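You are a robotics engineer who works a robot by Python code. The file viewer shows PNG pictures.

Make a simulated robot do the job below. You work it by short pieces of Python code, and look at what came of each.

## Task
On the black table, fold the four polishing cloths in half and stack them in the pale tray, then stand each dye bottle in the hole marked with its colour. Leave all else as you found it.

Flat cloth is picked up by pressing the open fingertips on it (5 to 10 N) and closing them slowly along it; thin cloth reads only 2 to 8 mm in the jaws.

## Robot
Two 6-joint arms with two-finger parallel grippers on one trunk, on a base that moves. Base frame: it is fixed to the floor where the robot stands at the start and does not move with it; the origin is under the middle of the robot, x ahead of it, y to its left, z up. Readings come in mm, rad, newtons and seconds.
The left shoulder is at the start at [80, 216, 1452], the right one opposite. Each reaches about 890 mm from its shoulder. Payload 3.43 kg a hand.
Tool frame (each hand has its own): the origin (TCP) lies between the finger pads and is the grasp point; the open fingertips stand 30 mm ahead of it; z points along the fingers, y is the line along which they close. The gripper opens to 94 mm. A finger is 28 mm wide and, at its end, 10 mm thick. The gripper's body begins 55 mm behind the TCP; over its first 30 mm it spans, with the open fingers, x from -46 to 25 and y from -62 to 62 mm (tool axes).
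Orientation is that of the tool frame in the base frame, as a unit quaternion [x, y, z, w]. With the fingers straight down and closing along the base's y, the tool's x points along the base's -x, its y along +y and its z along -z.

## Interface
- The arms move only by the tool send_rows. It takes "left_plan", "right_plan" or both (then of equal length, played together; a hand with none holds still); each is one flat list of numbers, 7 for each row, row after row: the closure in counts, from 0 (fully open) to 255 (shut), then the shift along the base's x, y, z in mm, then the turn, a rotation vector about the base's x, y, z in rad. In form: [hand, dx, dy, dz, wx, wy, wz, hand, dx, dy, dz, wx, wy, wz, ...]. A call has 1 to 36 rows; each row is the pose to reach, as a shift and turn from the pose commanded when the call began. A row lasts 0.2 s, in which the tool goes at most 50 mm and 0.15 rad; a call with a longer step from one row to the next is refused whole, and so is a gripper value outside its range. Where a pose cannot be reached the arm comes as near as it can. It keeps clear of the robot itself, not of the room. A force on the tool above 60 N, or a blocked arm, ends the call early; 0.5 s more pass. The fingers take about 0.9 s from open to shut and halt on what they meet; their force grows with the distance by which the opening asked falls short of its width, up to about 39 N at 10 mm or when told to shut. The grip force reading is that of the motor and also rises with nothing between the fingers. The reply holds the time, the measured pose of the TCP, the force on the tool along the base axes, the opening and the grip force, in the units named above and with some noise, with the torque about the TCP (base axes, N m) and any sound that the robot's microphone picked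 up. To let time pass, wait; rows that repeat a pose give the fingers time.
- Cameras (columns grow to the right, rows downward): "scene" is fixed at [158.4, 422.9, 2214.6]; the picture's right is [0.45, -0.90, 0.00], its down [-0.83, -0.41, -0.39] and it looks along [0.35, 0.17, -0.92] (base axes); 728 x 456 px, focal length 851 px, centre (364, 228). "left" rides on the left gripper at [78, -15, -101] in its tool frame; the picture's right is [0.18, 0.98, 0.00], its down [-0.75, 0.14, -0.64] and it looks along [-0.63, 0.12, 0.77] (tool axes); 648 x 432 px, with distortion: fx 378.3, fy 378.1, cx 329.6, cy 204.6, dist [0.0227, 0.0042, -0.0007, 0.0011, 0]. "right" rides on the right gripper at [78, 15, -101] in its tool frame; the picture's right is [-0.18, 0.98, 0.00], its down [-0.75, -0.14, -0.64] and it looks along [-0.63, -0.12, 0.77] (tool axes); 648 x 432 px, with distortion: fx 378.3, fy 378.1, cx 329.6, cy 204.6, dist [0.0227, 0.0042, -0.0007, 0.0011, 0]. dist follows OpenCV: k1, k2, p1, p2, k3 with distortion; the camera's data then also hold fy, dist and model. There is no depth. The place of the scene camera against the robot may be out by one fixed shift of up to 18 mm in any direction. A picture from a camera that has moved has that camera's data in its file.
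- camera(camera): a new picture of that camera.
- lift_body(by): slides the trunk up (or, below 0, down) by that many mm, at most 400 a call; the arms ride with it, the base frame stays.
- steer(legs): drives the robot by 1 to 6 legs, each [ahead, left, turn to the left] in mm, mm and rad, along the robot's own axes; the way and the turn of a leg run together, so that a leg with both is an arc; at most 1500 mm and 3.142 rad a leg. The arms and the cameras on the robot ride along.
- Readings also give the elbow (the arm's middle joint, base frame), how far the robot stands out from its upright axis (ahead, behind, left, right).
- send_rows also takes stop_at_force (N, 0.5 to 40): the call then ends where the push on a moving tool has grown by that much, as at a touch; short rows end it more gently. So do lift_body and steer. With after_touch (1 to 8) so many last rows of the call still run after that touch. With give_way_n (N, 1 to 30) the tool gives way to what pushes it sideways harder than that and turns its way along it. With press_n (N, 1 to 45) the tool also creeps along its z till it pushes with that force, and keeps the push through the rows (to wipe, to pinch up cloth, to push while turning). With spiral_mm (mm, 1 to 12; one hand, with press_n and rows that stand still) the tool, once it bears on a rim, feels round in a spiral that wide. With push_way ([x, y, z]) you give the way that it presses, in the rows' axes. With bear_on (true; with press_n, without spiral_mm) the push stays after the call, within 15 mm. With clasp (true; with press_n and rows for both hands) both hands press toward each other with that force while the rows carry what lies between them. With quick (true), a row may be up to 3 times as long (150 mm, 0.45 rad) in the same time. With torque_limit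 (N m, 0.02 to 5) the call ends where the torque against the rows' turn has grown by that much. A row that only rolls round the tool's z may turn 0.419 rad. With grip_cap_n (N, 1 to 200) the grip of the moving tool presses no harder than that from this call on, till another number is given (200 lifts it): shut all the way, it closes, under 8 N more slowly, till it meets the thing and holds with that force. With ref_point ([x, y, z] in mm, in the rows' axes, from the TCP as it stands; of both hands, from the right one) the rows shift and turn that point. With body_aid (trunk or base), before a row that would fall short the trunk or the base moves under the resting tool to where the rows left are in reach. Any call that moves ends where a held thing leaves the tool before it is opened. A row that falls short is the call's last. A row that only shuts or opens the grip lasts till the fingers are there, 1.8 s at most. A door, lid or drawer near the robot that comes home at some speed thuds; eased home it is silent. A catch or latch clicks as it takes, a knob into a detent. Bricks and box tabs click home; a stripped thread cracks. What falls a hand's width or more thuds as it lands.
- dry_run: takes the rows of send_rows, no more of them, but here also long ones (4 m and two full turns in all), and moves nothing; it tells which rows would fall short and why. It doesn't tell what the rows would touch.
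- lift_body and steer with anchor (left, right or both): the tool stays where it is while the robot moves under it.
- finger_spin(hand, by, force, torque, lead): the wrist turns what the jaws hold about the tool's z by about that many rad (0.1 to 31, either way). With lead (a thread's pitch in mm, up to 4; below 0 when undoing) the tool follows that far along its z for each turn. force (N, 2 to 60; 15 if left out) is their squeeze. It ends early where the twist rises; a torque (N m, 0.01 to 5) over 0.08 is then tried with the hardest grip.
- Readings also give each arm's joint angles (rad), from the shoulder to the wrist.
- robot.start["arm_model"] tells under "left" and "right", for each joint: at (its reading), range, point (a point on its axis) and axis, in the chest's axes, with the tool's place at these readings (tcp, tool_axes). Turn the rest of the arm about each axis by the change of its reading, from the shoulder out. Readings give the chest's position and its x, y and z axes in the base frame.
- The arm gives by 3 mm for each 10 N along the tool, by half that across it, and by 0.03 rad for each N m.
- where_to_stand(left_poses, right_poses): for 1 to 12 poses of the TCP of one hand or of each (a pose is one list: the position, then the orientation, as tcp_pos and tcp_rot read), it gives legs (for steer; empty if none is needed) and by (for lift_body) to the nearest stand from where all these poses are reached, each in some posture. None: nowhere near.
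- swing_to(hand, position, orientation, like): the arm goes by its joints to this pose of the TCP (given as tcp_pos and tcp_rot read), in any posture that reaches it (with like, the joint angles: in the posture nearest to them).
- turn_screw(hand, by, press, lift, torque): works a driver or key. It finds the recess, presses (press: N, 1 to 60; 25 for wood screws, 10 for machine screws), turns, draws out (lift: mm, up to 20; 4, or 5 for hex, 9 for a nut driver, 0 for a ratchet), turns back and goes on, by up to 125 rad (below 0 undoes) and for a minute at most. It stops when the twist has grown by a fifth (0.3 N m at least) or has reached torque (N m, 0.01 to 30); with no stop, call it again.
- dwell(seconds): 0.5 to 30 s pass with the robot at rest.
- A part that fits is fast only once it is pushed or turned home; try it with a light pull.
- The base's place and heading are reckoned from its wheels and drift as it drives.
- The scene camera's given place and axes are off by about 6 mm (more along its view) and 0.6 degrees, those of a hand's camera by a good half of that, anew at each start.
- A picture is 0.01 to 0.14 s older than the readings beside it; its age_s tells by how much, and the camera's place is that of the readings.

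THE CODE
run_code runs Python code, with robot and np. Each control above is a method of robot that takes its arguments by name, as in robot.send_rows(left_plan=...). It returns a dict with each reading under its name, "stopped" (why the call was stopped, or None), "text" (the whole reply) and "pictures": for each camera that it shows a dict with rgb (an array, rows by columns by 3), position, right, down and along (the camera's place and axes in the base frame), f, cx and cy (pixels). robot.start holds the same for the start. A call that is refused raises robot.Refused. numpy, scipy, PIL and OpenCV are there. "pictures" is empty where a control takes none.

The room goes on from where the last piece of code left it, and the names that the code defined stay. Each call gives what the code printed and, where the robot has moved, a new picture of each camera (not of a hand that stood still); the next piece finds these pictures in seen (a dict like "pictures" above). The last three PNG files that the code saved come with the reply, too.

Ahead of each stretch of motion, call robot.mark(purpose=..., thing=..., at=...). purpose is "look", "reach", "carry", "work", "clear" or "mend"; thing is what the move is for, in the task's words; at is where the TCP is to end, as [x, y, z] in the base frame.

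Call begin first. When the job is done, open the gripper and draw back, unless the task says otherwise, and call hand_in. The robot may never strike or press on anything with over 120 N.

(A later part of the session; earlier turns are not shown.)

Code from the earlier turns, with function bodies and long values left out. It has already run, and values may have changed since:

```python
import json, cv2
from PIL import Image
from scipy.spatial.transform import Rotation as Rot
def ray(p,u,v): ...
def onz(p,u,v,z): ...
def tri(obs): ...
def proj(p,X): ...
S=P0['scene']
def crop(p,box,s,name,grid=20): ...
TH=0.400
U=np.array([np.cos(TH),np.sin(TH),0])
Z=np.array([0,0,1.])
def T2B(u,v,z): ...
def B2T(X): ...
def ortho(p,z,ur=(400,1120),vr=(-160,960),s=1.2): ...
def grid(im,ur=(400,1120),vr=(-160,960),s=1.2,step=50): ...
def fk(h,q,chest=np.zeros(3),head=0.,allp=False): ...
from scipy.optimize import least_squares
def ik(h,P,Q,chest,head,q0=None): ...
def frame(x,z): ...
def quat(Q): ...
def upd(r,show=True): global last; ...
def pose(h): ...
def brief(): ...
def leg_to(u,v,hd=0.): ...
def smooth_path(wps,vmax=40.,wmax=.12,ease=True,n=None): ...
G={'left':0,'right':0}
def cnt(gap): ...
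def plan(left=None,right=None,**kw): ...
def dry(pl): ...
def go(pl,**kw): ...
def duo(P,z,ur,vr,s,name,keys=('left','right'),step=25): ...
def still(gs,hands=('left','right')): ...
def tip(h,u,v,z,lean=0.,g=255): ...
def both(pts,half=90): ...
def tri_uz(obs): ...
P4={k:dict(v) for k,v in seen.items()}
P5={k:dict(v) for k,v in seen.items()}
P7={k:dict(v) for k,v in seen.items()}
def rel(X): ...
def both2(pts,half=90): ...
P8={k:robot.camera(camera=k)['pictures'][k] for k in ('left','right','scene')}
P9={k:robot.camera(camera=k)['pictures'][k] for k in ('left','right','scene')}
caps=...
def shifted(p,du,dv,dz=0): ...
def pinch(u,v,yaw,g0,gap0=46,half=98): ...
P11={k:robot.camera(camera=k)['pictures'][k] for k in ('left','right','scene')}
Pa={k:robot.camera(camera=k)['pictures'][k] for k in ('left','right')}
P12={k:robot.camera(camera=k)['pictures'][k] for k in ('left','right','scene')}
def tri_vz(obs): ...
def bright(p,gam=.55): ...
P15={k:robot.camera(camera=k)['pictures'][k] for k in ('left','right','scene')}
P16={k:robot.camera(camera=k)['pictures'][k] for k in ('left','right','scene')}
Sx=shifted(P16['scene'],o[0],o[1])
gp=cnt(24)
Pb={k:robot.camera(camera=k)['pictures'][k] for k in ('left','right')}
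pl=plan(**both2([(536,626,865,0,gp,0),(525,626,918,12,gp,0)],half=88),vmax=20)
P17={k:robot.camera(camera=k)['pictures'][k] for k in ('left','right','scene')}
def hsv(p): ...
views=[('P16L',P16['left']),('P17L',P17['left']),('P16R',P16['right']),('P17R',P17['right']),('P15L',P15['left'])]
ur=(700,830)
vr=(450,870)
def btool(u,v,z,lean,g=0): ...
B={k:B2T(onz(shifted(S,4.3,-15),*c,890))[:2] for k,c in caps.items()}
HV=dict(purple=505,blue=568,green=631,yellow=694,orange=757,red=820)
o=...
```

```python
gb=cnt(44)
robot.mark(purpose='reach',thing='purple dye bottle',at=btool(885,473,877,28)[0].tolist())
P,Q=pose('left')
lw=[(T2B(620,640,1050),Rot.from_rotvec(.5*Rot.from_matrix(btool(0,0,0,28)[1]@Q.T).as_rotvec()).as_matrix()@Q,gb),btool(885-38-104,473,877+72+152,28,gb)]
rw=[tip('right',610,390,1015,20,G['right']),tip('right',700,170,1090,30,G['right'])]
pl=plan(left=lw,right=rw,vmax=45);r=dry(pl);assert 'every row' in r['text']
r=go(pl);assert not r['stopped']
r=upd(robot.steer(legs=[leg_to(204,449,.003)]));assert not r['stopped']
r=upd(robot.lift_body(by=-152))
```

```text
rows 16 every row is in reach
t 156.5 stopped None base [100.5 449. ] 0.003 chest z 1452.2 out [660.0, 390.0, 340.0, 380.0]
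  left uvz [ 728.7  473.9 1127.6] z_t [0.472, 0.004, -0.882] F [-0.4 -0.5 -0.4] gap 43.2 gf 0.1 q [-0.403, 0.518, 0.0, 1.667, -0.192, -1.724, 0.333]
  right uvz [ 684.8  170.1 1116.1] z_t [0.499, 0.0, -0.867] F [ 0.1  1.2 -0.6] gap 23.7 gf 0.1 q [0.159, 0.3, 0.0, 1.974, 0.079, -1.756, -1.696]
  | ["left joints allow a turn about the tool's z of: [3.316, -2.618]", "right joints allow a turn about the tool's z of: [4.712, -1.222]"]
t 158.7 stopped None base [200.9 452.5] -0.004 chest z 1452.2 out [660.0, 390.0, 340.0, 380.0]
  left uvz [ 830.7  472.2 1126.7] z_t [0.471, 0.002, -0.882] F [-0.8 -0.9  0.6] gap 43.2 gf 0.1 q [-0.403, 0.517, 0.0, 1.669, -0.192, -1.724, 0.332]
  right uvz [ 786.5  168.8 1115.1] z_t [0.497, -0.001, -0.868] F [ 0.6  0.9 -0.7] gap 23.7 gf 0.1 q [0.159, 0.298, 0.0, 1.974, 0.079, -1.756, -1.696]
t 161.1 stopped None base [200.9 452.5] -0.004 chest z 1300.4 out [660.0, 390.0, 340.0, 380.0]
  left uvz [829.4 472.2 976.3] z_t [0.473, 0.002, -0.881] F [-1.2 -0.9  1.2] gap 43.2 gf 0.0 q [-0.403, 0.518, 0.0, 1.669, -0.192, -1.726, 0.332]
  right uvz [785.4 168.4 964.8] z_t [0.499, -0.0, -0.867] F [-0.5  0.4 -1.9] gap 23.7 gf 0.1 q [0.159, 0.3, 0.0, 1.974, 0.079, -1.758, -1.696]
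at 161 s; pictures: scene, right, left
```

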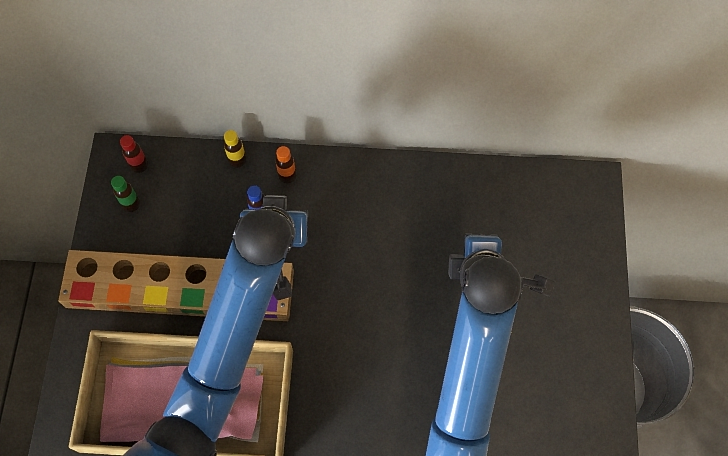

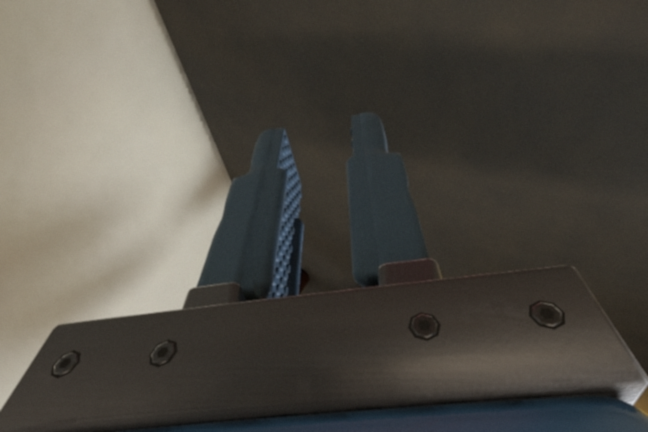

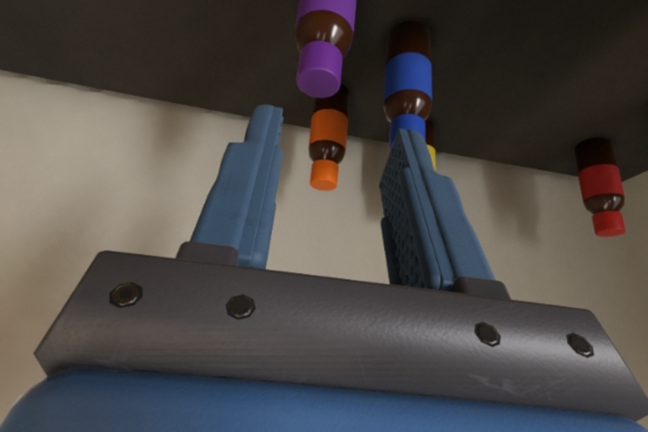

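```python
P18={k:dict(v) for k,v in seen.items()}
from scipy import ndimage as ndi
from scipy.spatial import ConvexHull
COL=['purple','blue','green','yellow','orange','red']
HUE=dict(purple=(128,150),blue=(104,120),green=(50,78),yellow=(21,31),orange=(5,15),red=(171,184))
SMIN=dict(purple=85,blue=130,green=95,yellow=175,orange=185,red=150)
def cmask(rgb,c):
    h=cv2.cvtColor(rgb,cv2.COLOR_RGB2HSV).astype(int);H_=h[...,0];lo,hi=HUE[c]
    return (((H_>=lo)&(H_<=hi))|((H_+180>=lo)&(H_+180<=hi)))&(h[...,1]>SMIN[c])&(h[...,2]>45)
def squares(p,off=(0,0),z=839,s=3.):
    out={}
    for i,c in enumerate(COL):
        uc,vc=742+off[0],503+62.7*i+off[1];ur=(uc-27,uc+30);vr=(vc-31,vc+31)
        im=ortho(p,z,ur,vr,s);m=ndi.binary_opening(cmask(im,c),iterations=2)
        lab,n=ndi.label(m)
        if not n: continue
        k=1+np.argmax(np.bincount(lab.ravel())[1:]);m=ndi.binary_fill_holes(lab==k)
        if m.sum()<800*s*s: continue
        ring=ndi.binary_dilation(m,iterations=9)&~ndi.binary_dilation(m,iterations=6)
        f=im.astype(float)**2.2;ci=np.median(f[ndi.binary_erosion(m,iterations=6)],0);co=np.median(f[ring],0)
        a=((f-co)@(ci-co))/((ci-co)@(ci-co));m=ndi.binary_fill_holes((a>.5)&ndi.binary_dilation(m,iterations=5))
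        m=ndi.binary_opening(m,iterations=2);ys,xs=np.nonzero(m)
        if len(xs)<10: continue
        (_, _),(w,h),ang=cv2.minAreaRect(np.c_[xs,ys].astype(np.float32));fill=len(xs)/((w+1)*(h+1));w,h=max(w,h)/s,min(w,h)/s
        blk=(im.sum(2)==0)[ndi.binary_dilation(m,iterations=3)].any()
        if blk or fill<.92 or not(36<w<41 and 29.5<h<35): continue
        X=T2B(ur[1]-ys.mean()/s,vr[1]-xs.mean()/s,z);out[c]=(proj(p,X)[0],B2T(X)[:2],w,h)
    return out
VIEWS=[('S','scene',S),('A','left',P5['left']),('A','right',P5['right']),('A','left',P7['left']),('A','right',P7['right']),('A','left',P9['left']),('A','right',P9['right']),('A','left',P4['left']),('A','right',P4['right']),
 ('C','left',P11['left']),('C','right',P11['right']),('C','left',Pa['left']),('C','right',Pa['right']),('C','left',P12['left']),('C','right',P12['right']),
 ('D','left',P15['left']),('D','right',P15['right']),('D','left',P16['left']),('D','right',P16['right']),('D','left',P17['left']),('D','right',P17['right']),('E','left',P18['left'])]
OBS=[]
for i,(f,k,p) in enumerate(VIEWS):
    sq=squares(p,(-2,15) if k=='scene' else (0,0))
    print(i,f,k,{c:(np.round(v[1],1).tolist(),round(v[2],1),round(v[3],1)) for c,v in sq.items()})
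    for c,v in sq.items(): OBS.append((i,'sq_'+c,v[0]))
```

```text
0 S scene {'purple': ([739.3, 520.9], 38.7, 32.7), 'blue': ([739.4, 583.7], 38.7, 32.7), 'green': ([739.5, 646.5], 39.0, 33.0), 'yellow': ([739.7, 709.3], 39.2, 33.8), 'red': ([739.8, 835.2], 39.4, 33.2)}
1 A left {'green': ([741.8, 625.0], 38.4, 32.5), 'yellow': ([743.4, 687.2], 38.4, 33.0)}
2 A right {'purple': ([743.7, 507.0], 39.3, 33.3), 'blue': ([744.3, 570.7], 39.0, 33.2), 'green': ([744.8, 634.2], 39.3, 33.0)}
3 A left {'green': ([741.2, 625.2], 38.7, 32.7)}
4 A right {'green': ([744.9, 633.5], 39.3, 33.0)}
5 A left {'blue': ([740.2, 563.2], 37.5, 31.5), 'green': ([741.4, 625.1], 38.4, 32.3)}
6 A right {'blue': ([744.5, 570.2], 38.7, 33.0), 'green': ([745.1, 633.3], 38.8, 32.7), 'yellow': ([745.9, 696.7], 39.0, 33.7)}
7 A left {}
8 A right {}
9 C left {}
10 C right {}
11 C left {'green': ([744.7, 622.1], 37.7, 30.9), 'yellow': ([746.6, 683.9], 38.7, 33.9)}
12 C right {'blue': ([751.1, 569.9], 38.2, 31.4), 'green': ([751.6, 633.9], 38.4, 31.8)}
13 C left {'blue': ([741.9, 560.7], 37.7, 31.2), 'green': ([743.2, 622.6], 38.3, 32.3), 'yellow': ([744.9, 684.4], 38.5, 33.0)}
14 C right {'blue': ([745.8, 567.6], 38.6, 32.7), 'green': ([746.6, 630.7], 39.0, 32.3)}
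15 D left {}
16 D right {}
17 D left {'green': ([746.7, 622.9], 37.8, 31.7), 'yellow': ([748.7, 684.5], 38.4, 33.1), 'orange': ([750.5, 747.0], 38.4, 33.3)}
18 D right {'purple': ([748.4, 504.5], 38.7, 32.9), 'blue': ([749.4, 567.7], 38.3, 32.0), 'green': ([750.4, 630.9], 38.4, 31.9)}
19 D left {'blue': ([744.8, 560.9], 37.4, 31.4), 'green': ([746.5, 622.8], 38.5, 32.1), 'yellow': ([748.4, 684.6], 38.5, 32.8)}
20 D right {'blue': ([749.2, 567.3], 38.6, 32.6), 'green': ([750.2, 630.4], 38.7, 32.5), 'yellow': ([751.5, 693.7], 38.7, 34.0)}
21 E left {}
at 161 s; pictures: none, as the robot has not moved
```

```python
ang=np.linspace(0,2*np.pi,48,endpoint=False);CIR=np.c_[np.cos(ang),np.sin(ang),0*ang]
def cyl_hull(p,X,r,h,axis=None):
    pts=proj(p,np.vstack([X+r*CIR+Z*h/2,X+r*CIR-Z*h/2]));return pts[ConvexHull(pts).vertices]
def sdist(poly,q):
    e=np.roll(poly,-1,0)-poly;n=np.c_[e[:,1],-e[:,0]];n/=np.linalg.norm(n,axis=1)[:,None]
    return ((q[:,None,:]-poly[None])*n[None]).sum(2).max(1)
def cap_pts(p,c,X,r=11,h=18,up=4):
    hull=cyl_hull(p,X,r,h);cen=hull.mean(0);R_=np.ptp(hull,axis=0).max()
    x0,y0=np.maximum((cen-1.3*R_-4).astype(int),0);x1,y1=np.minimum((cen+1.3*R_+5).astype(int),p['rgb'].shape[1::-1])
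    if x1-x0<8 or y1-y0<8: return None
    im=cv2.resize(p['rgb'][y0:y1,x0:x1],None,fx=up,fy=up,interpolation=cv2.INTER_CUBIC)
    m=ndi.binary_opening(cmask(im,c),iterations=3);lab,n=ndi.label(m)
    if not n: return None
    cs=np.array(ndi.center_of_mass(m,lab,range(1,n+1)))[:,::-1]/up+[x0,y0];ar=np.bincount(lab.ravel())[1:]/up**2;A_=cv2.contourArea(hull.astype(np.float32))
    d=np.linalg.norm(cs-cen,axis=1)+1e3*((ar<.5*A_)|(ar>1.7*A_));k=np.argmin(d)
    if d[k]>.7*R_: return None
    m=ndi.binary_fill_holes(lab==k+1)
    ct=max(cv2.findContours(m.astype(np.uint8),cv2.RETR_EXTERNAL,cv2.CHAIN_APPROX_NONE)[0],key=len)[:,0].astype(float)
    sm=ndi.gaussian_filter1d(ct,4,axis=0,mode='wrap');t=np.roll(sm,-1,0)-np.roll(sm,1,0);nn=np.c_[t[:,1],-t[:,0]];nn/=np.linalg.norm(nn,axis=1)[:,None]+1e-9
    f=(im/255.)**1.0;ts=np.arange(-10,11);out=[]
    for a,n_ in zip(sm[::3],nn[::3]):
        q=a+ts[:,None]*n_
        if q.min()<0 or (q[:,0]>im.shape[1]-1).any() or (q[:,1]>im.shape[0]-1).any(): continue
        pr=np.stack([ndi.map_coordinates(f[...,j],[q[:,1],q[:,0]],order=1) for j in range(3)],1)
        g_=np.linalg.norm(np.gradient(pr,axis=0),axis=1)**2;g_=np.maximum(g_-.3*g_.max(),0)
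        out.append(a+n_*(g_@ts)/g_.sum())
    if len(out)<10: return None
    return (np.array(out)+.5)/up-.5+[x0,y0]
def fit_cap(p,c,X0,r=11,h=18,free_h=False):
    q=cap_pts(p,c,X0,r,h)
    if q is None: return None
    o=np.array(p['position']);_,d=ray(p,*q.mean(0));X1=o+d*np.linalg.norm(X0-o)
    f=lambda x:sdist(cyl_hull(p,X1+x[:3],r,h+(x[3] if free_h else 0)),q)
    s=least_squares(f,np.zeros(4 if free_h else 3),loss='soft_l1',f_scale=.3,diff_step=None,x_scale=1.)
    X=X1+s.x[:3];return dict(X=X,px=proj(p,X)[0],rms=float(np.sqrt(np.mean(s.fun**2))),med=float(np.median(abs(s.fun))),h=h+(s.x[3] if free_h else 0),q=q)
CAPS={}
for i,(f,k,p) in enumerate(VIEWS):
    for c in COL:
        X0=T2B(B[c][0]-(4.3 if k=='scene' else 2),B[c][1]+(15 if k=='scene' else 0),881)
        if (X0-p['position'])@p['along']<20: continue
        px=proj(p,X0)[0]
        if not(5<px[0]<p['rgb'].shape[1]-5 and 5<px[1]<p['rgb'].shape[0]-5): continue
        r_=fit_cap(p,c,X0,free_h=True)
        if r_: CAPS[i,c]=r_;print(i,f,k,c,B2T(r_['X']),'h %.1f rms %.2f med %.2f'%(r_['h'],r_['rms'],r_['med']),'range ratio %.3f'%(np.linalg.norm(r_['X']-p['position'])/np.linalg.norm(X0-p['position'])))
```

```text
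0 S scene purple [840.9 478.3 961.9] h 16.5 rms 0.34 med 0.12 range ratio 0.939
0 S scene blue [876.3 539.4 975.5] h 15.9 rms 0.23 med 0.09 range ratio 0.929
0 S scene green [889.3 766.7 955.8] h 17.6 rms 0.30 med 0.10 range ratio 0.944
0 S scene yellow [985.8 594.  955. ] h 15.8 rms 0.20 med 0.11 range ratio 0.944
0 S scene orange [956.4 502.  963.4] h 17.0 rms 0.22 med 0.11 range ratio 0.938
0 S scene red [956.2 759.3 973.1] h 17.4 rms 0.29 med 0.18 range ratio 0.931
6 A right green [921.1 770.3 888.9] h 17.6 rms 0.18 med 0.07 range ratio 0.981
8 A right purple [846.1 447.9 905.1] h 16.1 rms 0.22 med 0.09 range ratio 0.905
8 A right orange [985.9 491.  890.9] h 16.9 rms 0.29 med 0.12 range ratio 0.966
9 C left purple [865.5 468.8 893.6] h 17.3 rms 0.25 med 0.12 range ratio 0.962
9 C left blue [903.6 534.3 898.2] h 16.2 rms 0.16 med 0.10 range ratio 0.939
9 C left orange [987.4 488.3 890.2] h 17.5 rms 0.20 med 0.07 range ratio 0.971
10 C right purple [859.  457.5 903.1] h 16.3 rms 0.31 med 0.17 range ratio 0.913
10 C right blue [898.9 517.9 904.6] h 16.2 rms 0.19 med 0.11 range ratio 0.908
10 C right yellow [1013.1  579.1  893.5] h 16.9 rms 0.16 med 0.09 range ratio 0.954
10 C right orange [982.7 484.9 896.3] h 16.9 rms 0.15 med 0.10 range ratio 0.940
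12 C right green [918.  763.8 889.2] h 16.4 rms 0.32 med 0.14 range ratio 0.972
14 C right green [918.3 763.3 890.5] h 17.4 rms 0.21 med 0.10 range ratio 0.969
15 D left purple [864.9 470.6 896.9] h 16.7 rms 0.27 med 0.14 range ratio 0.953
15 D left blue [906.6 533.5 897.9] h 16.2 rms 0.17 med 0.09 range ratio 0.947
15 D left orange [989.8 487.4 890.3] h 17.4 rms 0.20 med 0.05 range ratio 0.976
16 D right purple [859.  455.3 905.5] h 15.6 rms 0.29 med 0.13 range ratio 0.905
16 D right blue [901.4 517.2 904.6] h 16.2 rms 0.26 med 0.10 range ratio 0.910
16 D right yellow [1016.4  578.4  893. ] h 16.9 rms 0.15 med 0.08 range ratio 0.958
16 D right orange [985.1 483.9 896.1] h 17.0 rms 0.17 med 0.06 range ratio 0.943
17 D left purple [867.5 468.1 887.1] h 15.9 rms 0.51 med 0.12 range ratio 0.988
17 D left blue [895.3 541.9 892.1] h 14.6 rms 1.07 med 0.43 range ratio 0.953
17 D left orange [985.1 490.7 887.7] h 15.4 rms 0.28 med 0.11 range ratio 0.981
18 D right green [927.5 766.9 888.5] h 17.4 rms 0.33 med 0.09 range ratio 0.988
18 D right red [1008.4  765.1  887.6] h 17.5 rms 0.40 med 0.08 range ratio 0.992
20 D right green [923.9 763.7 890. ] h 17.3 rms 0.27 med 0.10 range ratio 0.978
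21 E left purple [866.6 465.5 893.4] h 16.5 rms 0.23 med 0.09 range ratio 0.923
21 E left orange [989.5 486.5 889.5] h 17.3 rms 0.22 med 0.08 range ratio 0.950
21 E left red [1001.9  753.6  889. ] h 17.3 rms 0.43 med 0.10 range ratio 0.954
at 161 s; pictures: none, as the robot has not moved
```

```python
VIEWS+= [('A','left',P8['left']),('A','right',P8['right'])]
OB=[o for o in OBS if not (VIEWS[o[0]][2] is Pa['left'] or VIEWS[o[0]][2] is Pa['right'])]
OB+=[(i,'cap_'+c,r_['px']) for (i,c),r_ in CAPS.items() if r_['rms']<.36 and not(i==17)]
def corner(p,x,y,w=4):
    g_=cv2.cvtColor(p['rgb'],cv2.COLOR_RGB2GRAY).astype(np.float32)
    return cv2.cornerSubPix(g_,np.array([[[x,y]]],np.float32),(w,w),(-1,-1),(3,40,.01))[0,0].astype(float)
for i,n,x,y in [(0,'yfl',314,310),(0,'yfr',459,326),(0,'gnl',311.5,295.5),(0,'gnr',455.5,302),(0,'gfl',321,165),(0,'gfr',457,170.5),
                (7,'yfl',433,38),(7,'gnl',461,31),(8,'ynl',535,232),(8,'gfl',98,203),(22,'yfl',585,66),(22,'gnl',638,54),(23,'yfr',76,72),(23,'gnr',19,99)]:
    c_=corner(VIEWS[i][2],x,y,3 if i==0 else 4)
    if n!='ynl': OB.append((i,'cl_'+n,c_))
CL=sorted({o[1] for o in OB if o[1].startswith('cl_')})
NOM={'left':None,'right':None}
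def apply_mount(p,m):
    R=np.stack([p['right'],p['down'],p['along']],1);u_,_,vt=np.linalg.svd(R);R=u_@vt
    q=dict(p);q['position']=np.array(p['position'])+R@m[:3];R=R@Rot.from_rotvec(m[3:]*1e-3).as_matrix()
    q['right'],q['down'],q['along']=R.T;return q
PIV=T2B(780,630,0)
def toframe(X,f): return PIV+Rot.from_euler('z',f[2]*1e-3).apply(X-PIV)+T2B(f[0],f[1],0)
def unpack(x):
    d=dict(left=x[0:6],right=x[6:12],scene=x[12:18],A=x[18:21],C=x[21:24],E=x[24:27],D=np.zeros(3),S=x[27:30]);W={}
    u,v,yaw,pit,z=x[30:35]
    for i,c in enumerate(COL):
        s=(i-2.5)*pit;W['sq_'+c]=T2B(u-np.sin(yaw*1e-3)*s,v+np.cos(yaw*1e-3)*s,z);W['cap_'+c]=T2B(x[36+2*i],x[37+2*i],x[35])
    for j,n in enumerate(CL): W[n]=T2B(*x[48+3*j:51+3*j])
    return d,W
x0=np.r_[np.zeros(30),748,658,0,62.7,839,881,np.ravel([B[c] for c in COL]),np.ravel([B2T(onz(shifted(S,4,-15),*[o for o in OB if o[1]==n and o[0]==0][0][2],801.5)) for n in CL])]
x0[27:29]=(-4,15)
def res(x):
    d,W=unpack(x);cams={};r=[]
    for i,n,px in OB:
        f,k,p=VIEWS[i]
        if i not in cams: cams[i]=apply_mount(p,d[k])
        r+=list((proj(cams[i],toframe(W[n],d[f]))[0]-px)/(.25 if k=='scene' else .7))
    for k in ('left','right'): r+=list(d[k][:3]/2.5)+list(d[k][3:]/5)
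    r+=list(d['scene'][:3]/12)+list(d['scene'][3:]/8)
    r+=[(W[n][2]-801.5)/.7 for n in CL]
    return np.array(r)
sol=least_squares(res,x0,loss='soft_l1');x=sol.x;d,W=unpack(x)
sd=np.sqrt(np.diag(np.linalg.inv(sol.jac.T@sol.jac)))
for k,v in d.items(): print(k,v)
print('sd mounts',sd[:12]);print('rack',x[30:35],sd[30:35],'cap mid z',x[35],sd[35])
rr=res(x)[:2*len(OB)].reshape(-1,2);print('rms',np.sqrt((rr**2).mean()),'worst',[(OB[j][0],OB[j][1],rr[j].round(1).tolist()) for j in np.argsort(-np.linalg.norm(rr,axis=1))[:6]])
print({n:B2T(toframe(X,d['E'])).round(1).tolist() for n,X in W.items() if not n.startswith('cl')})
```

```text
left [-2.  -1.1 -0.6 -2.2  4.8 -0.2]
right [ 0.8 -4.9 -0.6 -0.3 -2.7  1.1]
scene [-0.   3.5 10.8 -8.5 -1.   0.4]
A [-5.4  2.9  9.7]
C [-3.5  0.1  4.7]
E [-0.5  1.7 -2.7]
D [0. 0. 0.]
S [-22.2  20.9  20.7]
sd mounts [1.5 1.7 1.4 2.2 2.9 2.3 1.4 1.7 1.5 2.1 1.9 2.1]
rack [746.9 654.7 -22.4  62.2 839.5] [1.3 2.  2.5 0.1 0.9] cap mid z 886.3319981659602 0.9695497876624396
rms 0.4374146282413042 worst [(0, 'cl_yfr', [0.1, -3.1]), (0, 'cl_gnr', [-0.1, 1.8]), (0, 'cl_yfl', [1.4, -1.0]), (23, 'cl_yfr', [1.1, -0.5]), (23, 'cl_gnr', [-1.0, 0.6]), (0, 'cl_gnl', [-0.5, 1.0])]
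{'sq_purple': [742.5, 501.0, 839.5], 'cap_purple': [873.7, 464.8, 886.3], 'sq_blue': [744.1, 563.2, 839.5], 'cap_blue': [918.6, 530.2, 886.3], 'sq_green': [745.6, 625.4, 839.5], 'cap_green': [928.4, 763.3, 886.3], 'sq_yellow': [747.2, 687.6, 839.5], 'cap_yellow': [1023.6, 580.6, 886.3], 'sq_orange': [748.8, 749.8, 839.5], 'cap_orange': [995.3, 486.7, 886.3], 'sq_red': [750.3, 812.0, 839.5], 'cap_red': [1007.0, 759.8, 886.3]}
at 161 s; pictures: none, as the robot has not moved
```

```python
ML=d['left'].copy();WE={n:toframe(X,d['E']) for n,X in W.items()}
Sc=apply_mount(S,d['scene'])
# hole centres from the scene picture, relative to the squares
HO={};offs=[]
for c in COL:
    Xs=B2T(toframe(W['sq_'+c],d['S']));ur=(Xs[0]+18,Xs[0]+68);vr=(Xs[1]-25,Xs[1]+25)
    im=ortho(Sc,839.5,ur,vr,5).astype(float)[...,0];bg=np.median(np.r_[im[:,:12].ravel(),im[:,-12:].ravel()])
    gy,gx=np.gradient(ndi.gaussian_filter(im,2));best=None
    def sc(t):
        xs=t[0]+t[2]*CIR[:,0];ys=t[1]+t[2]*CIR[:,1]
        return -np.mean(np.sqrt(np.maximum(ndi.map_coordinates(gx,[ys,xs],order=1)*CIR[:,0]+ndi.map_coordinates(gy,[ys,xs],order=1)*CIR[:,1],0)))
    from scipy.optimize import minimize
    t=minimize(sc,[125,125,90],method='Nelder-Mead').x
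    offs.append((ur[1]-t[1]/5-Xs[0],vr[1]-t[0]/5-Xs[1],2*t[2]/5))
print(np.round(offs,2).tolist())
yawE=(x[32]+d['E'][2])*1e-3;ho=np.mean(offs,0);print('yaw',yawE,ho)
for c in COL: HO[c]=B2T(WE['sq_'+c])+np.array([ho[0]*np.cos(yawE)-0,ho[0]*np.sin(yawE)+ho[1],0])
BO={c:B2T(WE['cap_'+c]) for c in COL};print({c:HO[c].round(1).tolist() for c in COL})
u,v,_=BO['purple']
robot.mark(purpose='reach',thing='purple dye bottle',at=btool(u+1,v,878,5)[0].tolist())
pl=plan(left=[btool(u-2,v,915,5,gb),btool(u+1,v,878,5,gb)],vmax=22,wmax=.1);r=dry(pl);assert 'every row' in r['text']
r=go(pl)
def lcam():
    return apply_mount(robot.camera(camera='left')['pictures']['left'],ML)
def intool(X,h='left'):
    P,Q=pose(h);return Q.T@(np.array(X)-P)
def see_cap(c,X0,p=None,r=11.6,h=18):
    p=p or lcam();f=fit_cap(p,c,X0,r,h,free_h=True)
    if f is None: print('no fit');return None
    Xz=onz(p,*f['px'],X0[2]);print(c,'free',B2T(f['X']),'at known z',B2T(Xz),'tool',intool(Xz),'h %.1f rms %.2f'%(f['h'],f['rms']));return Xz
X=see_cap('purple',T2B(u,v,886.3))
```

```text
[[42.07, 0.16, 35.35], [42.07, -0.07, 35.35], [41.96, -0.09, 35.39], [41.96, -0.19, 35.59], [41.9, -0.28, 35.4], [41.9, -0.17, 35.41]]
yaw -0.025103519464631886 [42.  -0.1 35.4]
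{'purple': [784.5, 499.8, 839.5], 'blue': [786.0, 562.0, 839.5], 'green': [787.6, 624.2, 839.5], 'yellow': [789.2, 686.4, 839.5], 'orange': [790.7, 748.6, 839.5], 'red': [792.3, 810.9, 839.5]}
rows 8 every row is in reach
t 163.0 stopped None base [200.8 452.5] -0.004 chest z 1300.4 out [710.0, 390.0, 340.0, 380.0]
  left uvz [872.3 464.9 907. ] z_t [0.083, -0.0, -0.997] F [ 0.5 -0.2  0.8] gap 43.2 gf 0.1 q [-0.335, 0.822, 0.0, 0.962, -0.028, -1.703, 0.333]
  right uvz [785.5 168.4 964.1] z_t [0.499, -0.0, -0.867] F [-0.3  0.7 -1.9] gap 23.7 gf 0.0 q [0.159, 0.3, 0.0, 1.974, 0.079, -1.756, -1.696]
  | ["left joints allow a turn about the tool's z of: [3.316, -2.618]"]
purple free [874.2 465.  885. ] at known z [873.3 464.8 886.3] tool [ 0.8 -0.1 20.7] h 17.6 rms 1.33
at 163 s; pictures: scene, left
```

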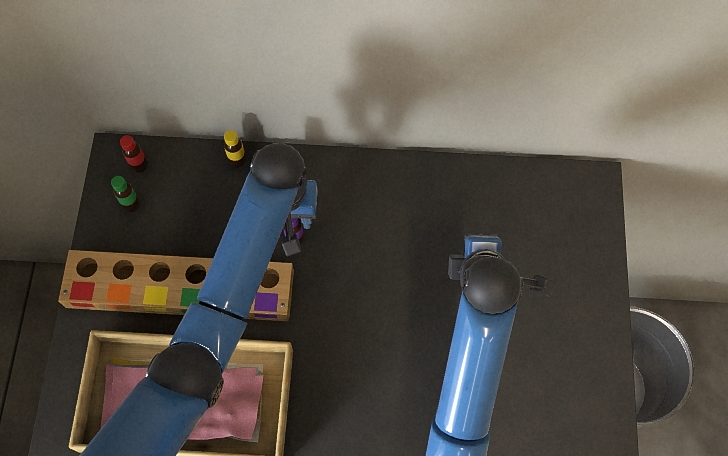

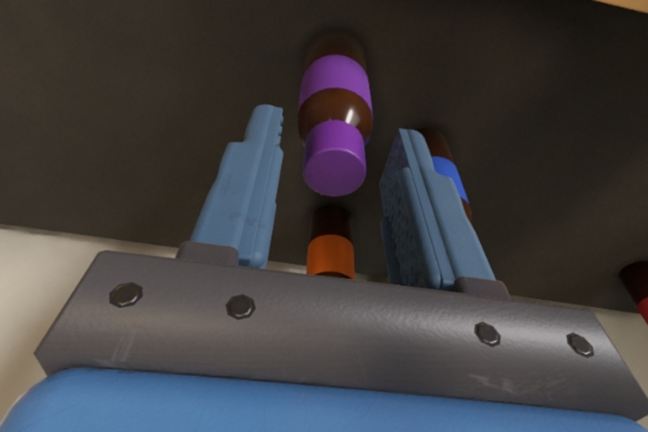

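```python
r=go(still([255],('left',)),grip_cap_n=20)
X=see_cap('purple',T2B(u,v,886.3))
Pg,Qg=pose('left');off=B2T(Pg)-B2T(X if X is not None else T2B(u,v,886.3));off[2]=Pg[2]-800;print('TCP from bottle base',off)
def bpose(u,v,zb,g=255): return (T2B(u+off[0],v+off[1],zb+off[2]),Qg,g)
hu,hv,_=HO['purple']
robot.mark(purpose='carry',thing='purple dye bottle',at=bpose(hu,hv,806)[0].tolist())
pl=plan(left=[bpose(u-5,v+2,845),bpose(u-45,v+18,862),bpose(hu,hv,853)],vmax=25);r=dry(pl)
r=go(pl)
p=lcam();Pc1=p
def draw(p,items,name,box=None,s=3):
    im=cv2.resize(p['rgb'],None,fx=s,fy=s,interpolation=cv2.INTER_CUBIC)
    for X,r_,col in items:
        for q in proj(p,X+r_*CIR): cv2.circle(im,(int((q[0]+.5)*s),int((q[1]+.5)*s)),1,col,-1)
    if box: im=im[box[1]*s:box[3]*s,box[0]*s:box[2]*s]
    Image.fromarray(im).save(name)
P,_=pose('left');base=P-T2B(*off)
draw(p,[(T2B(*HO[c]),17.7,(0,255,255)) for c in COL[:3]]+[(base,15.7,(0,255,0))],'a.png',(240,0,640,220))
```

```text
t 164.9 stopped None base [200.8 452.5] -0.004 chest z 1300.4 out [710.0, 390.0, 340.0, 380.0]
  left uvz [871.8 464.6 906.5] z_t [0.082, -0.0, -0.997] F [-1.2 -0.2  0.8] gap 22.2 gf 18.3 q [-0.335, 0.822, 0.0, 0.96, -0.028, -1.703, 0.335]
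  right uvz [785.5 168.4 964.1] z_t [0.499, -0.0, -0.867] F [-0.2  0.6 -2. ] gap 23.7 gf 0.1 q [0.159, 0.3, 0.0, 1.974, 0.079, -1.756, -1.696]
  | ["left joints allow a turn about the tool's z of: [3.316, -2.618]"]
purple free [899.7 471.6 849.3] at known z [871.9 465.6 886.3] tool [ 1.6  1.  20.1] h 32.6 rms 2.19
TCP from bottle base [ -0.   -1.  106.5]
rows 8 left hand would fall short: row 6, 7, 8 (row 6: joint 5 at its end (1 is at the shoulder); short by 16.0 mm and 0.0 rad; the last pose is in reach with the trunk moved by 50.0 mm; with body_aid the robot looks for a place from which the rows are in reach)
t 166.6 stopped None base [200.8 452.5] -0.004 chest z 1300.4 out [660.0, 390.0, 340.0, 380.0]
  left uvz [822.1 485.4 967.8] z_t [0.085, -0.001, -0.996] F [0.7 0.4 0.7] gap 22.2 gf 17.8 q [-0.33, 0.695, 0.0, 1.401, -0.03, -2.012, 0.319]
  right uvz [785.9 168.3 963.7] z_t [0.499, -0.0, -0.867] F [-0.1  0.7 -2.3] gap 23.7 gf 0.0 q [0.159, 0.3, 0.0, 1.974, 0.079, -1.756, -1.696]
  | ['left hand out of reach, approached as far as the arm can: row 6 (row 6: joint 5 at its end (1 is at the shoulder); short by 16.0 mm and 0.0 rad)', "left joints allow a turn about the tool's z of: [3.316, -2.618]"]
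at 167 s; pictures: scene, left, a.png
```

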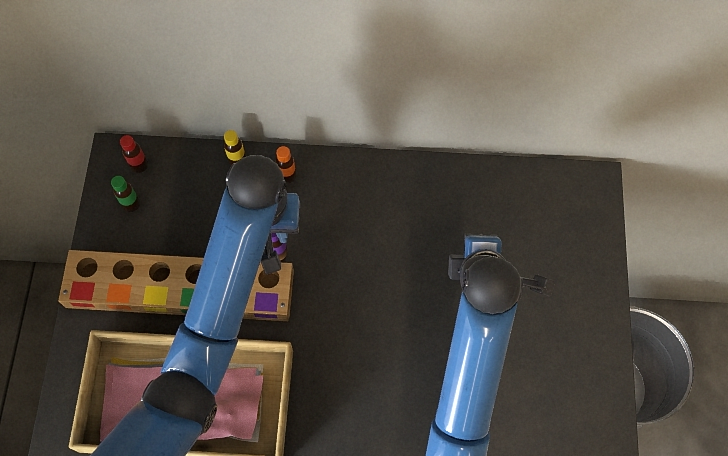

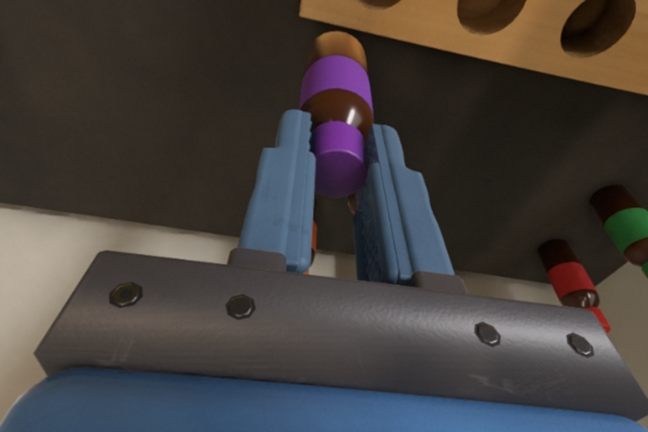

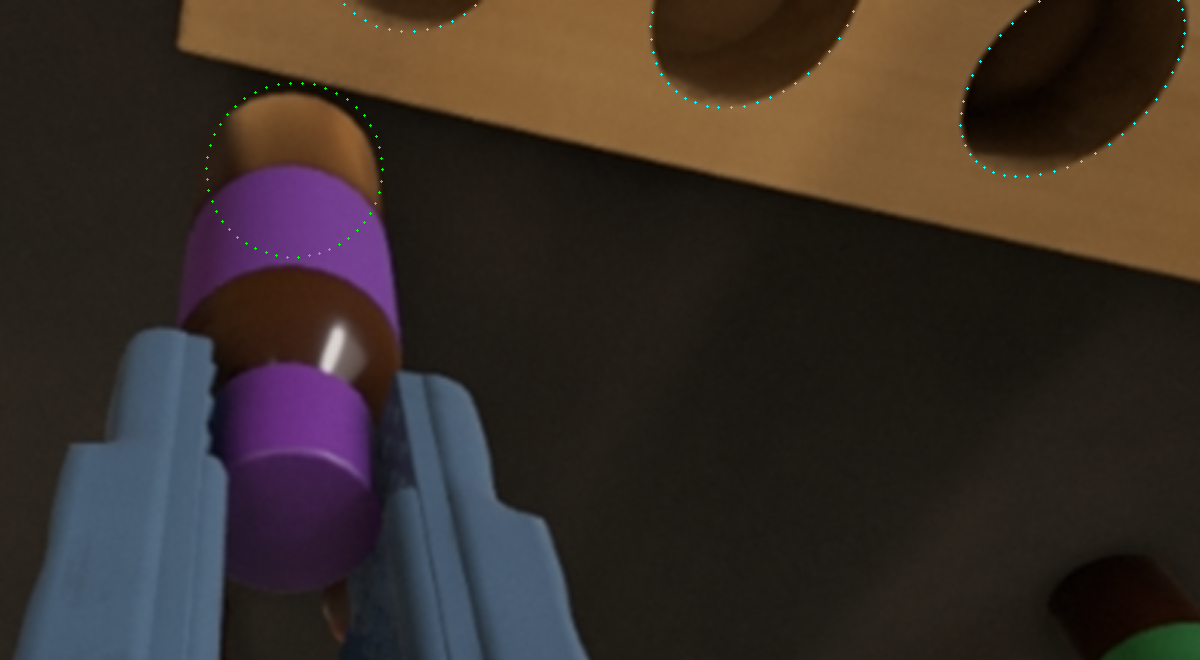

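```python
off=np.array([-1.5,0,106.5])
r=upd(robot.lift_body(by=60,anchor='left'))
pl=plan(left=[bpose(hu-1,hv,851)],vmax=18);r=dry(pl);assert 'every row' in r['text']
r=go(pl)
p=lcam();Pc2=p
P,_=pose('left');base=P-T2B(*off)
draw(p,[(T2B(*HO[c]),17.7,(0,255,255)) for c in COL[:4]]+[(base,15.,(0,255,0))],'a.png',(240,0,648,220))
Image.fromarray(grid(ortho(p,839.5,(740,830),(460,720),5),(740,830),(460,720),5,10)).save('b.png')
```

```text
t 168.2 stopped None base [200.8 452.5] -0.004 chest z 1360.4 out [660.0, 390.0, 340.0, 380.0]
  left uvz [821.7 484.4 966.6] z_t [0.087, -0.001, -0.996] F [ 0.1 -0.4 -0.2] gap 22.2 gf 18.0 q [-0.332, 0.634, 0.0, 1.307, -0.028, -1.859, 0.326]
  right uvz [ 785.8  168.7 1023.3] z_t [0.499, -0.0, -0.867] F [-0.4  0.2 -2.4] gap 23.7 gf 0.0 q [0.159, 0.298, 0.0, 1.972, 0.079, -1.754, -1.696]
rows 5 every row is in reach
t 169.4 stopped None base [200.8 452.5] -0.004 chest z 1360.4 out [620.0, 390.0, 340.0, 380.0]
  left uvz [781.7 500.4 958.2] z_t [0.087, -0.001, -0.996] F [-0.8 -0.3  0.1] gap 22.2 gf 17.9 q [-0.326, 0.504, 0.0, 1.504, -0.028, -1.927, 0.319]
  right uvz [ 785.8  168.7 1023.9] z_t [0.499, -0.0, -0.867] F [-0.3  0.1 -2.3] gap 23.7 gf 0.0 q [0.159, 0.3, 0.0, 1.972, 0.079, -1.754, -1.696]
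  | ["left joints allow a turn about the tool's z of: [3.316, -2.618]"]
at 169 s; pictures: scene, right, left, a.png, b.png
```

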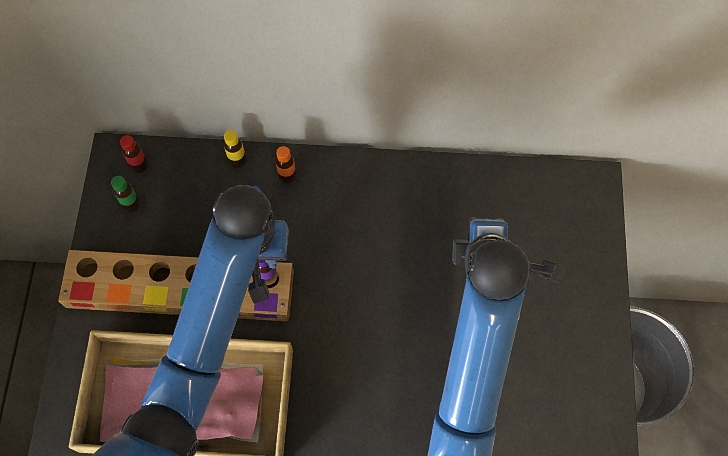

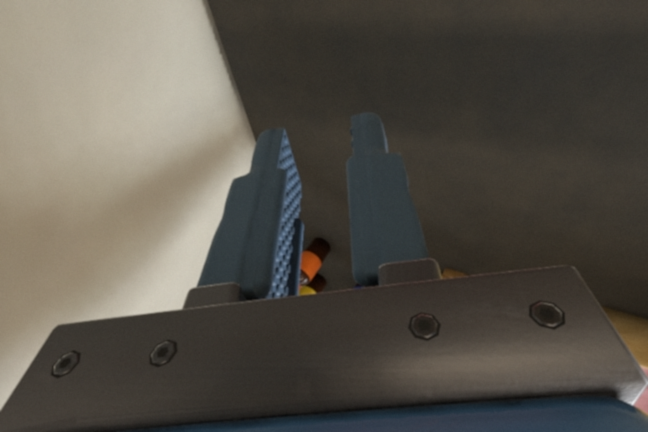

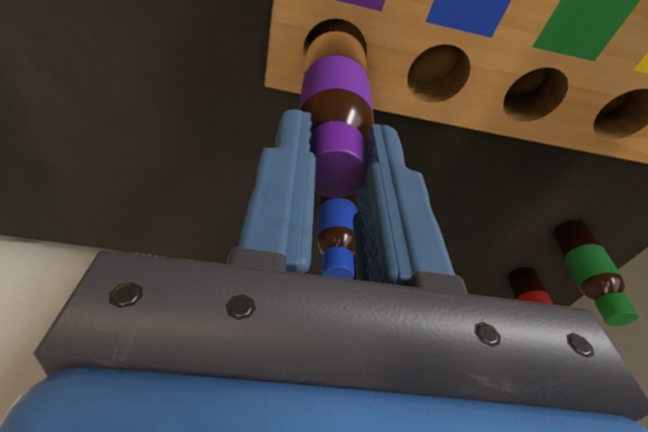

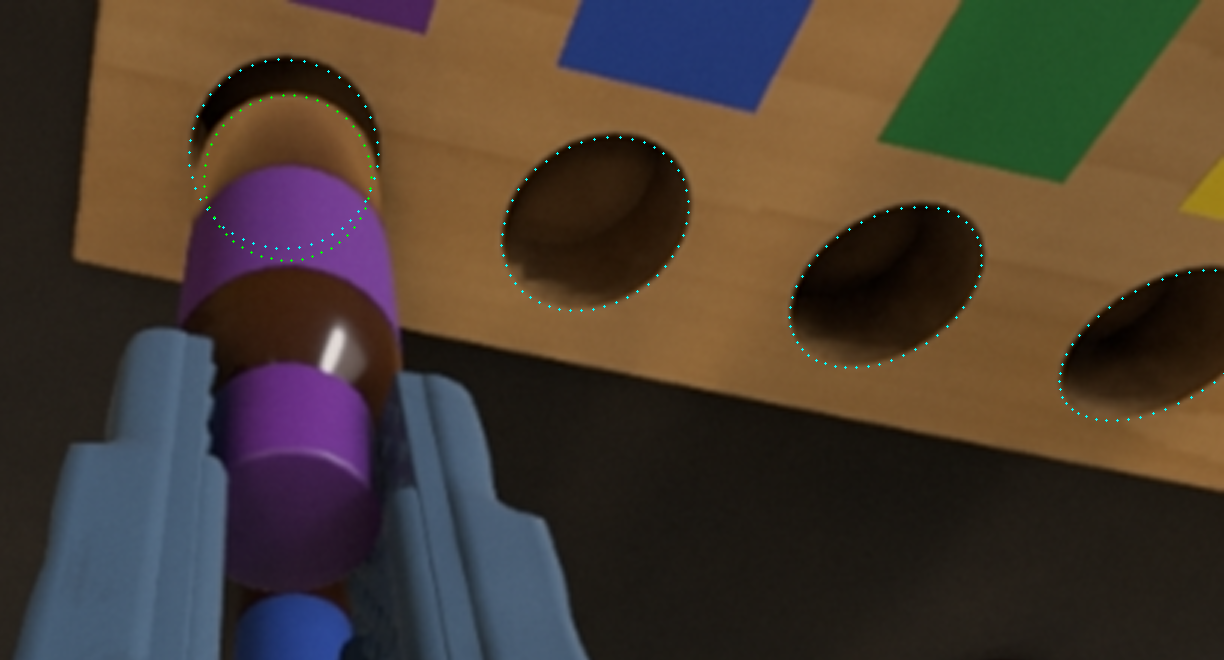

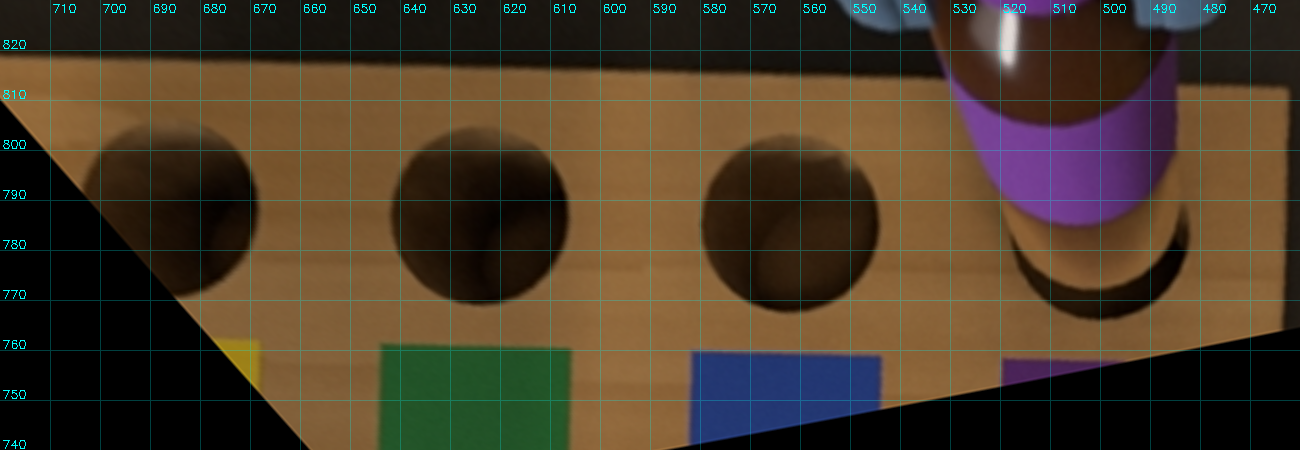

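```python
for c in COL: HO[c][0]-=.7
hu,hv,_=HO['purple']
pl=plan(left=[bpose(hu,hv,843),bpose(hu,hv,801)],vmax=5);r=go(pl,stop_at_force=5)
print('foot z',pose('left')[0][2]-off[2])
```

```text
t 172.3 stopped stopped in row 12 (left hand): the force on the tool changed by as much as was asked; the commanded pose now lies on the row's line, as far along as the tool got base [200.9 452.5] -0.004 chest z 1360.4 out [620.0, 390.0, 340.0, 380.0]
  left uvz [782.9 499.8 918.4] z_t [0.077, -0.001, -0.997] F [-1.3 -0.5  1.2] gap 22.2 gf 17.9 q [-0.325, 0.485, 0.0, 1.41, -0.023, -1.822, 0.323]
  right uvz [ 785.7  168.6 1023.9] z_t [0.499, -0.0, -0.867] F [ 0.7  0.9 -2.3] gap 23.7 gf 0.1 q [0.159, 0.3, 0.0, 1.972, 0.079, -1.754, -1.696]
  | ["left joints allow a turn about the tool's z of: [3.316, -2.618]", "stopped in row 12 (left hand): the force on the tool changed by as much as was asked; the commanded pose now lies on the row's line, as far along as the tool got"]
foot z 811.9
at 172 s; pictures: scene, left
```

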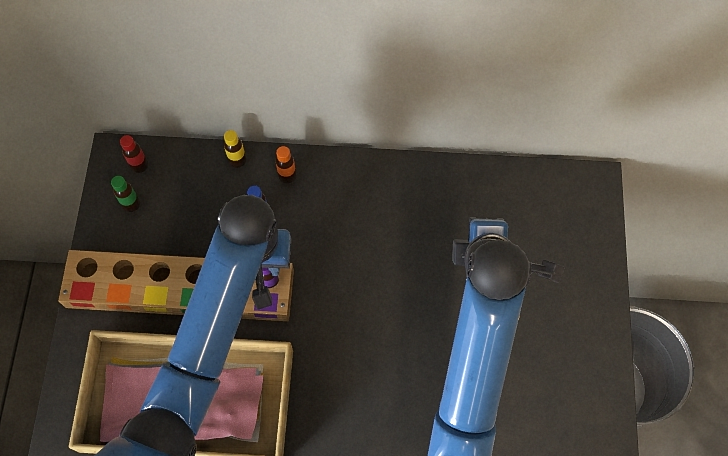

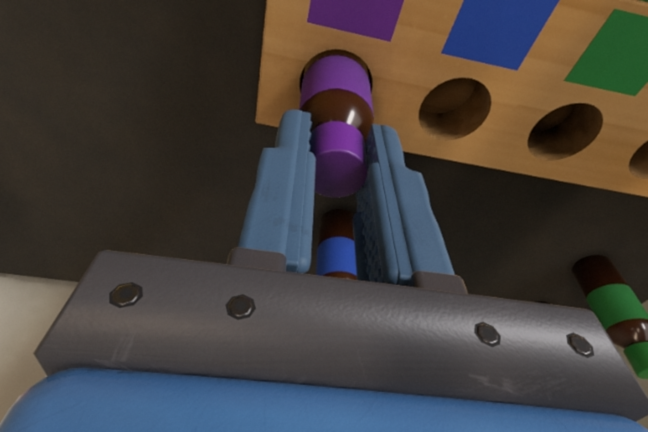

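```python
gb=cnt(38)
def tips(h='left'):
    P,Q=pose(h);return B2T(P+30*Q[:,2])
def grasp_pose(c,lean,back=0.):
    u,v,_=BO[c];a=np.radians(lean)
    tu=u+lean*.2;tz=875.5+14*np.sin(a)
    return btool(tu-back*np.sin(a)*.6,v,tz+back,lean,gb)
def release(c):
    robot.mark(purpose='clear',thing=c+' dye bottle',at=(pose('left')[0]+40*Z).tolist())
    return go(still([gb],('left',)))
def reach(c,lean,via=()):
    P,Q=pose('left');robot.mark(purpose='reach',thing=c+' dye bottle',at=grasp_pose(c,lean)[0].tolist())
    pl=plan(left=[(P+T2B(0,0,32),Q,gb)]+list(via)+[grasp_pose(c,lean,42),grasp_pose(c,lean)],vmax=30,wmax=.1)
    r=dry(pl);assert 'every row' in r['text'];r=go(pl);assert not r['stopped']
    return see_cap(c,T2B(*BO[c]))
release('purple')
X=reach('blue',18,via=[btool(835,513,940,11,gb)])
```

```text
t 173.2 stopped None base [200.9 452.5] -0.004 chest z 1360.4 out [620.0, 390.0, 340.0, 380.0]
  left uvz [783.2 499.7 918. ] z_t [0.077, -0.001, -0.997] F [-1.1 -0.3  0.3] gap 38.1 gf 0.0 q [-0.326, 0.485, 0.0, 1.408, -0.023, -1.82, 0.323]
  right uvz [ 785.9  168.7 1023.9] z_t [0.499, -0.0, -0.867] F [ 0.6  1.3 -2.2] gap 23.7 gf 0.1 q [0.159, 0.3, 0.0, 1.972, 0.079, -1.754, -1.696]
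  | ["left joints allow a turn about the tool's z of: [3.316, -2.618]"]
rows 9 every row is in reach
t 175.4 stopped None base [200.8 452.5] -0.004 chest z 1360.4 out [740.0, 390.0, 340.0, 380.0]
  left uvz [912.1 530.4 908.3] z_t [0.304, 0.006, -0.953] F [-1.6 -0.6  0.8] gap 38.1 gf 0.1 q [-0.234, 0.717, 0.0, 0.946, -0.077, -1.363, 0.234]
  right uvz [ 785.9  168.8 1023.9] z_t [0.499, -0.0, -0.867] F [ 0.4  1.  -2.1] gap 23.7 gf 0.0 q [0.159, 0.3, 0.0, 1.972, 0.079, -1.754, -1.696]
  | ["left joints allow a turn about the tool's z of: [3.142, -2.618]"]
blue free [928.7 532.9 875. ] at known z [915.7 530.7 886.3] tool [ 3.3  0.2 22. ] h 15.9 rms 1.86
at 175 s; pictures: scene, left
```

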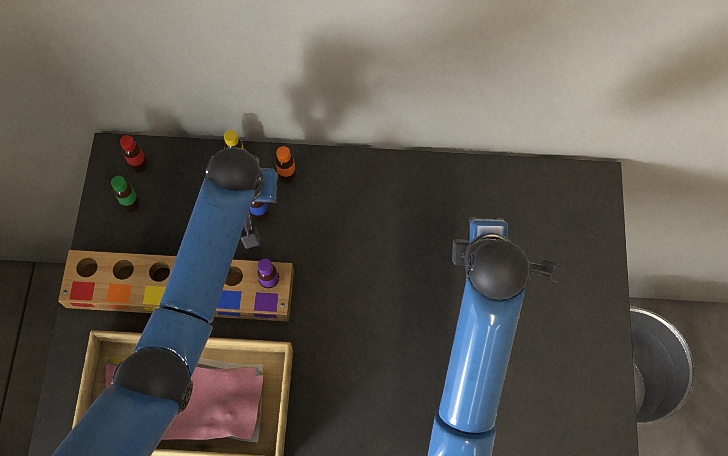

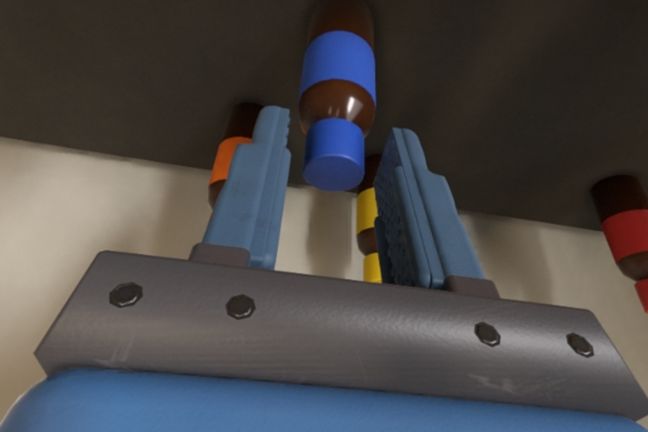

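```python
def bottle_items(Xb):
    return [(Xb+Z*95,11.6,(0,255,0)),(Xb+Z*77.5,11.6,(0,255,0)),(Xb+Z*60,16,(255,255,0)),(Xb+Z*28,16,(255,255,0))]
p=lcam();u,v,_=BO['blue']
draw(p,bottle_items(T2B(u,v,800)),'a.png',(260,0,420,220),4)
Pp=T2B(781.7+1.5,500.4,958.2-106.5)
draw(Pc2,bottle_items(Pp),'b.png',(260,0,420,220),4)
Image.fromarray(np.hstack([np.array(Image.open('a.png')),np.array(Image.open('b.png'))])).save('a.png')
import os;os.remove('b.png')
```

```text
at 175 s; pictures: a.png
```

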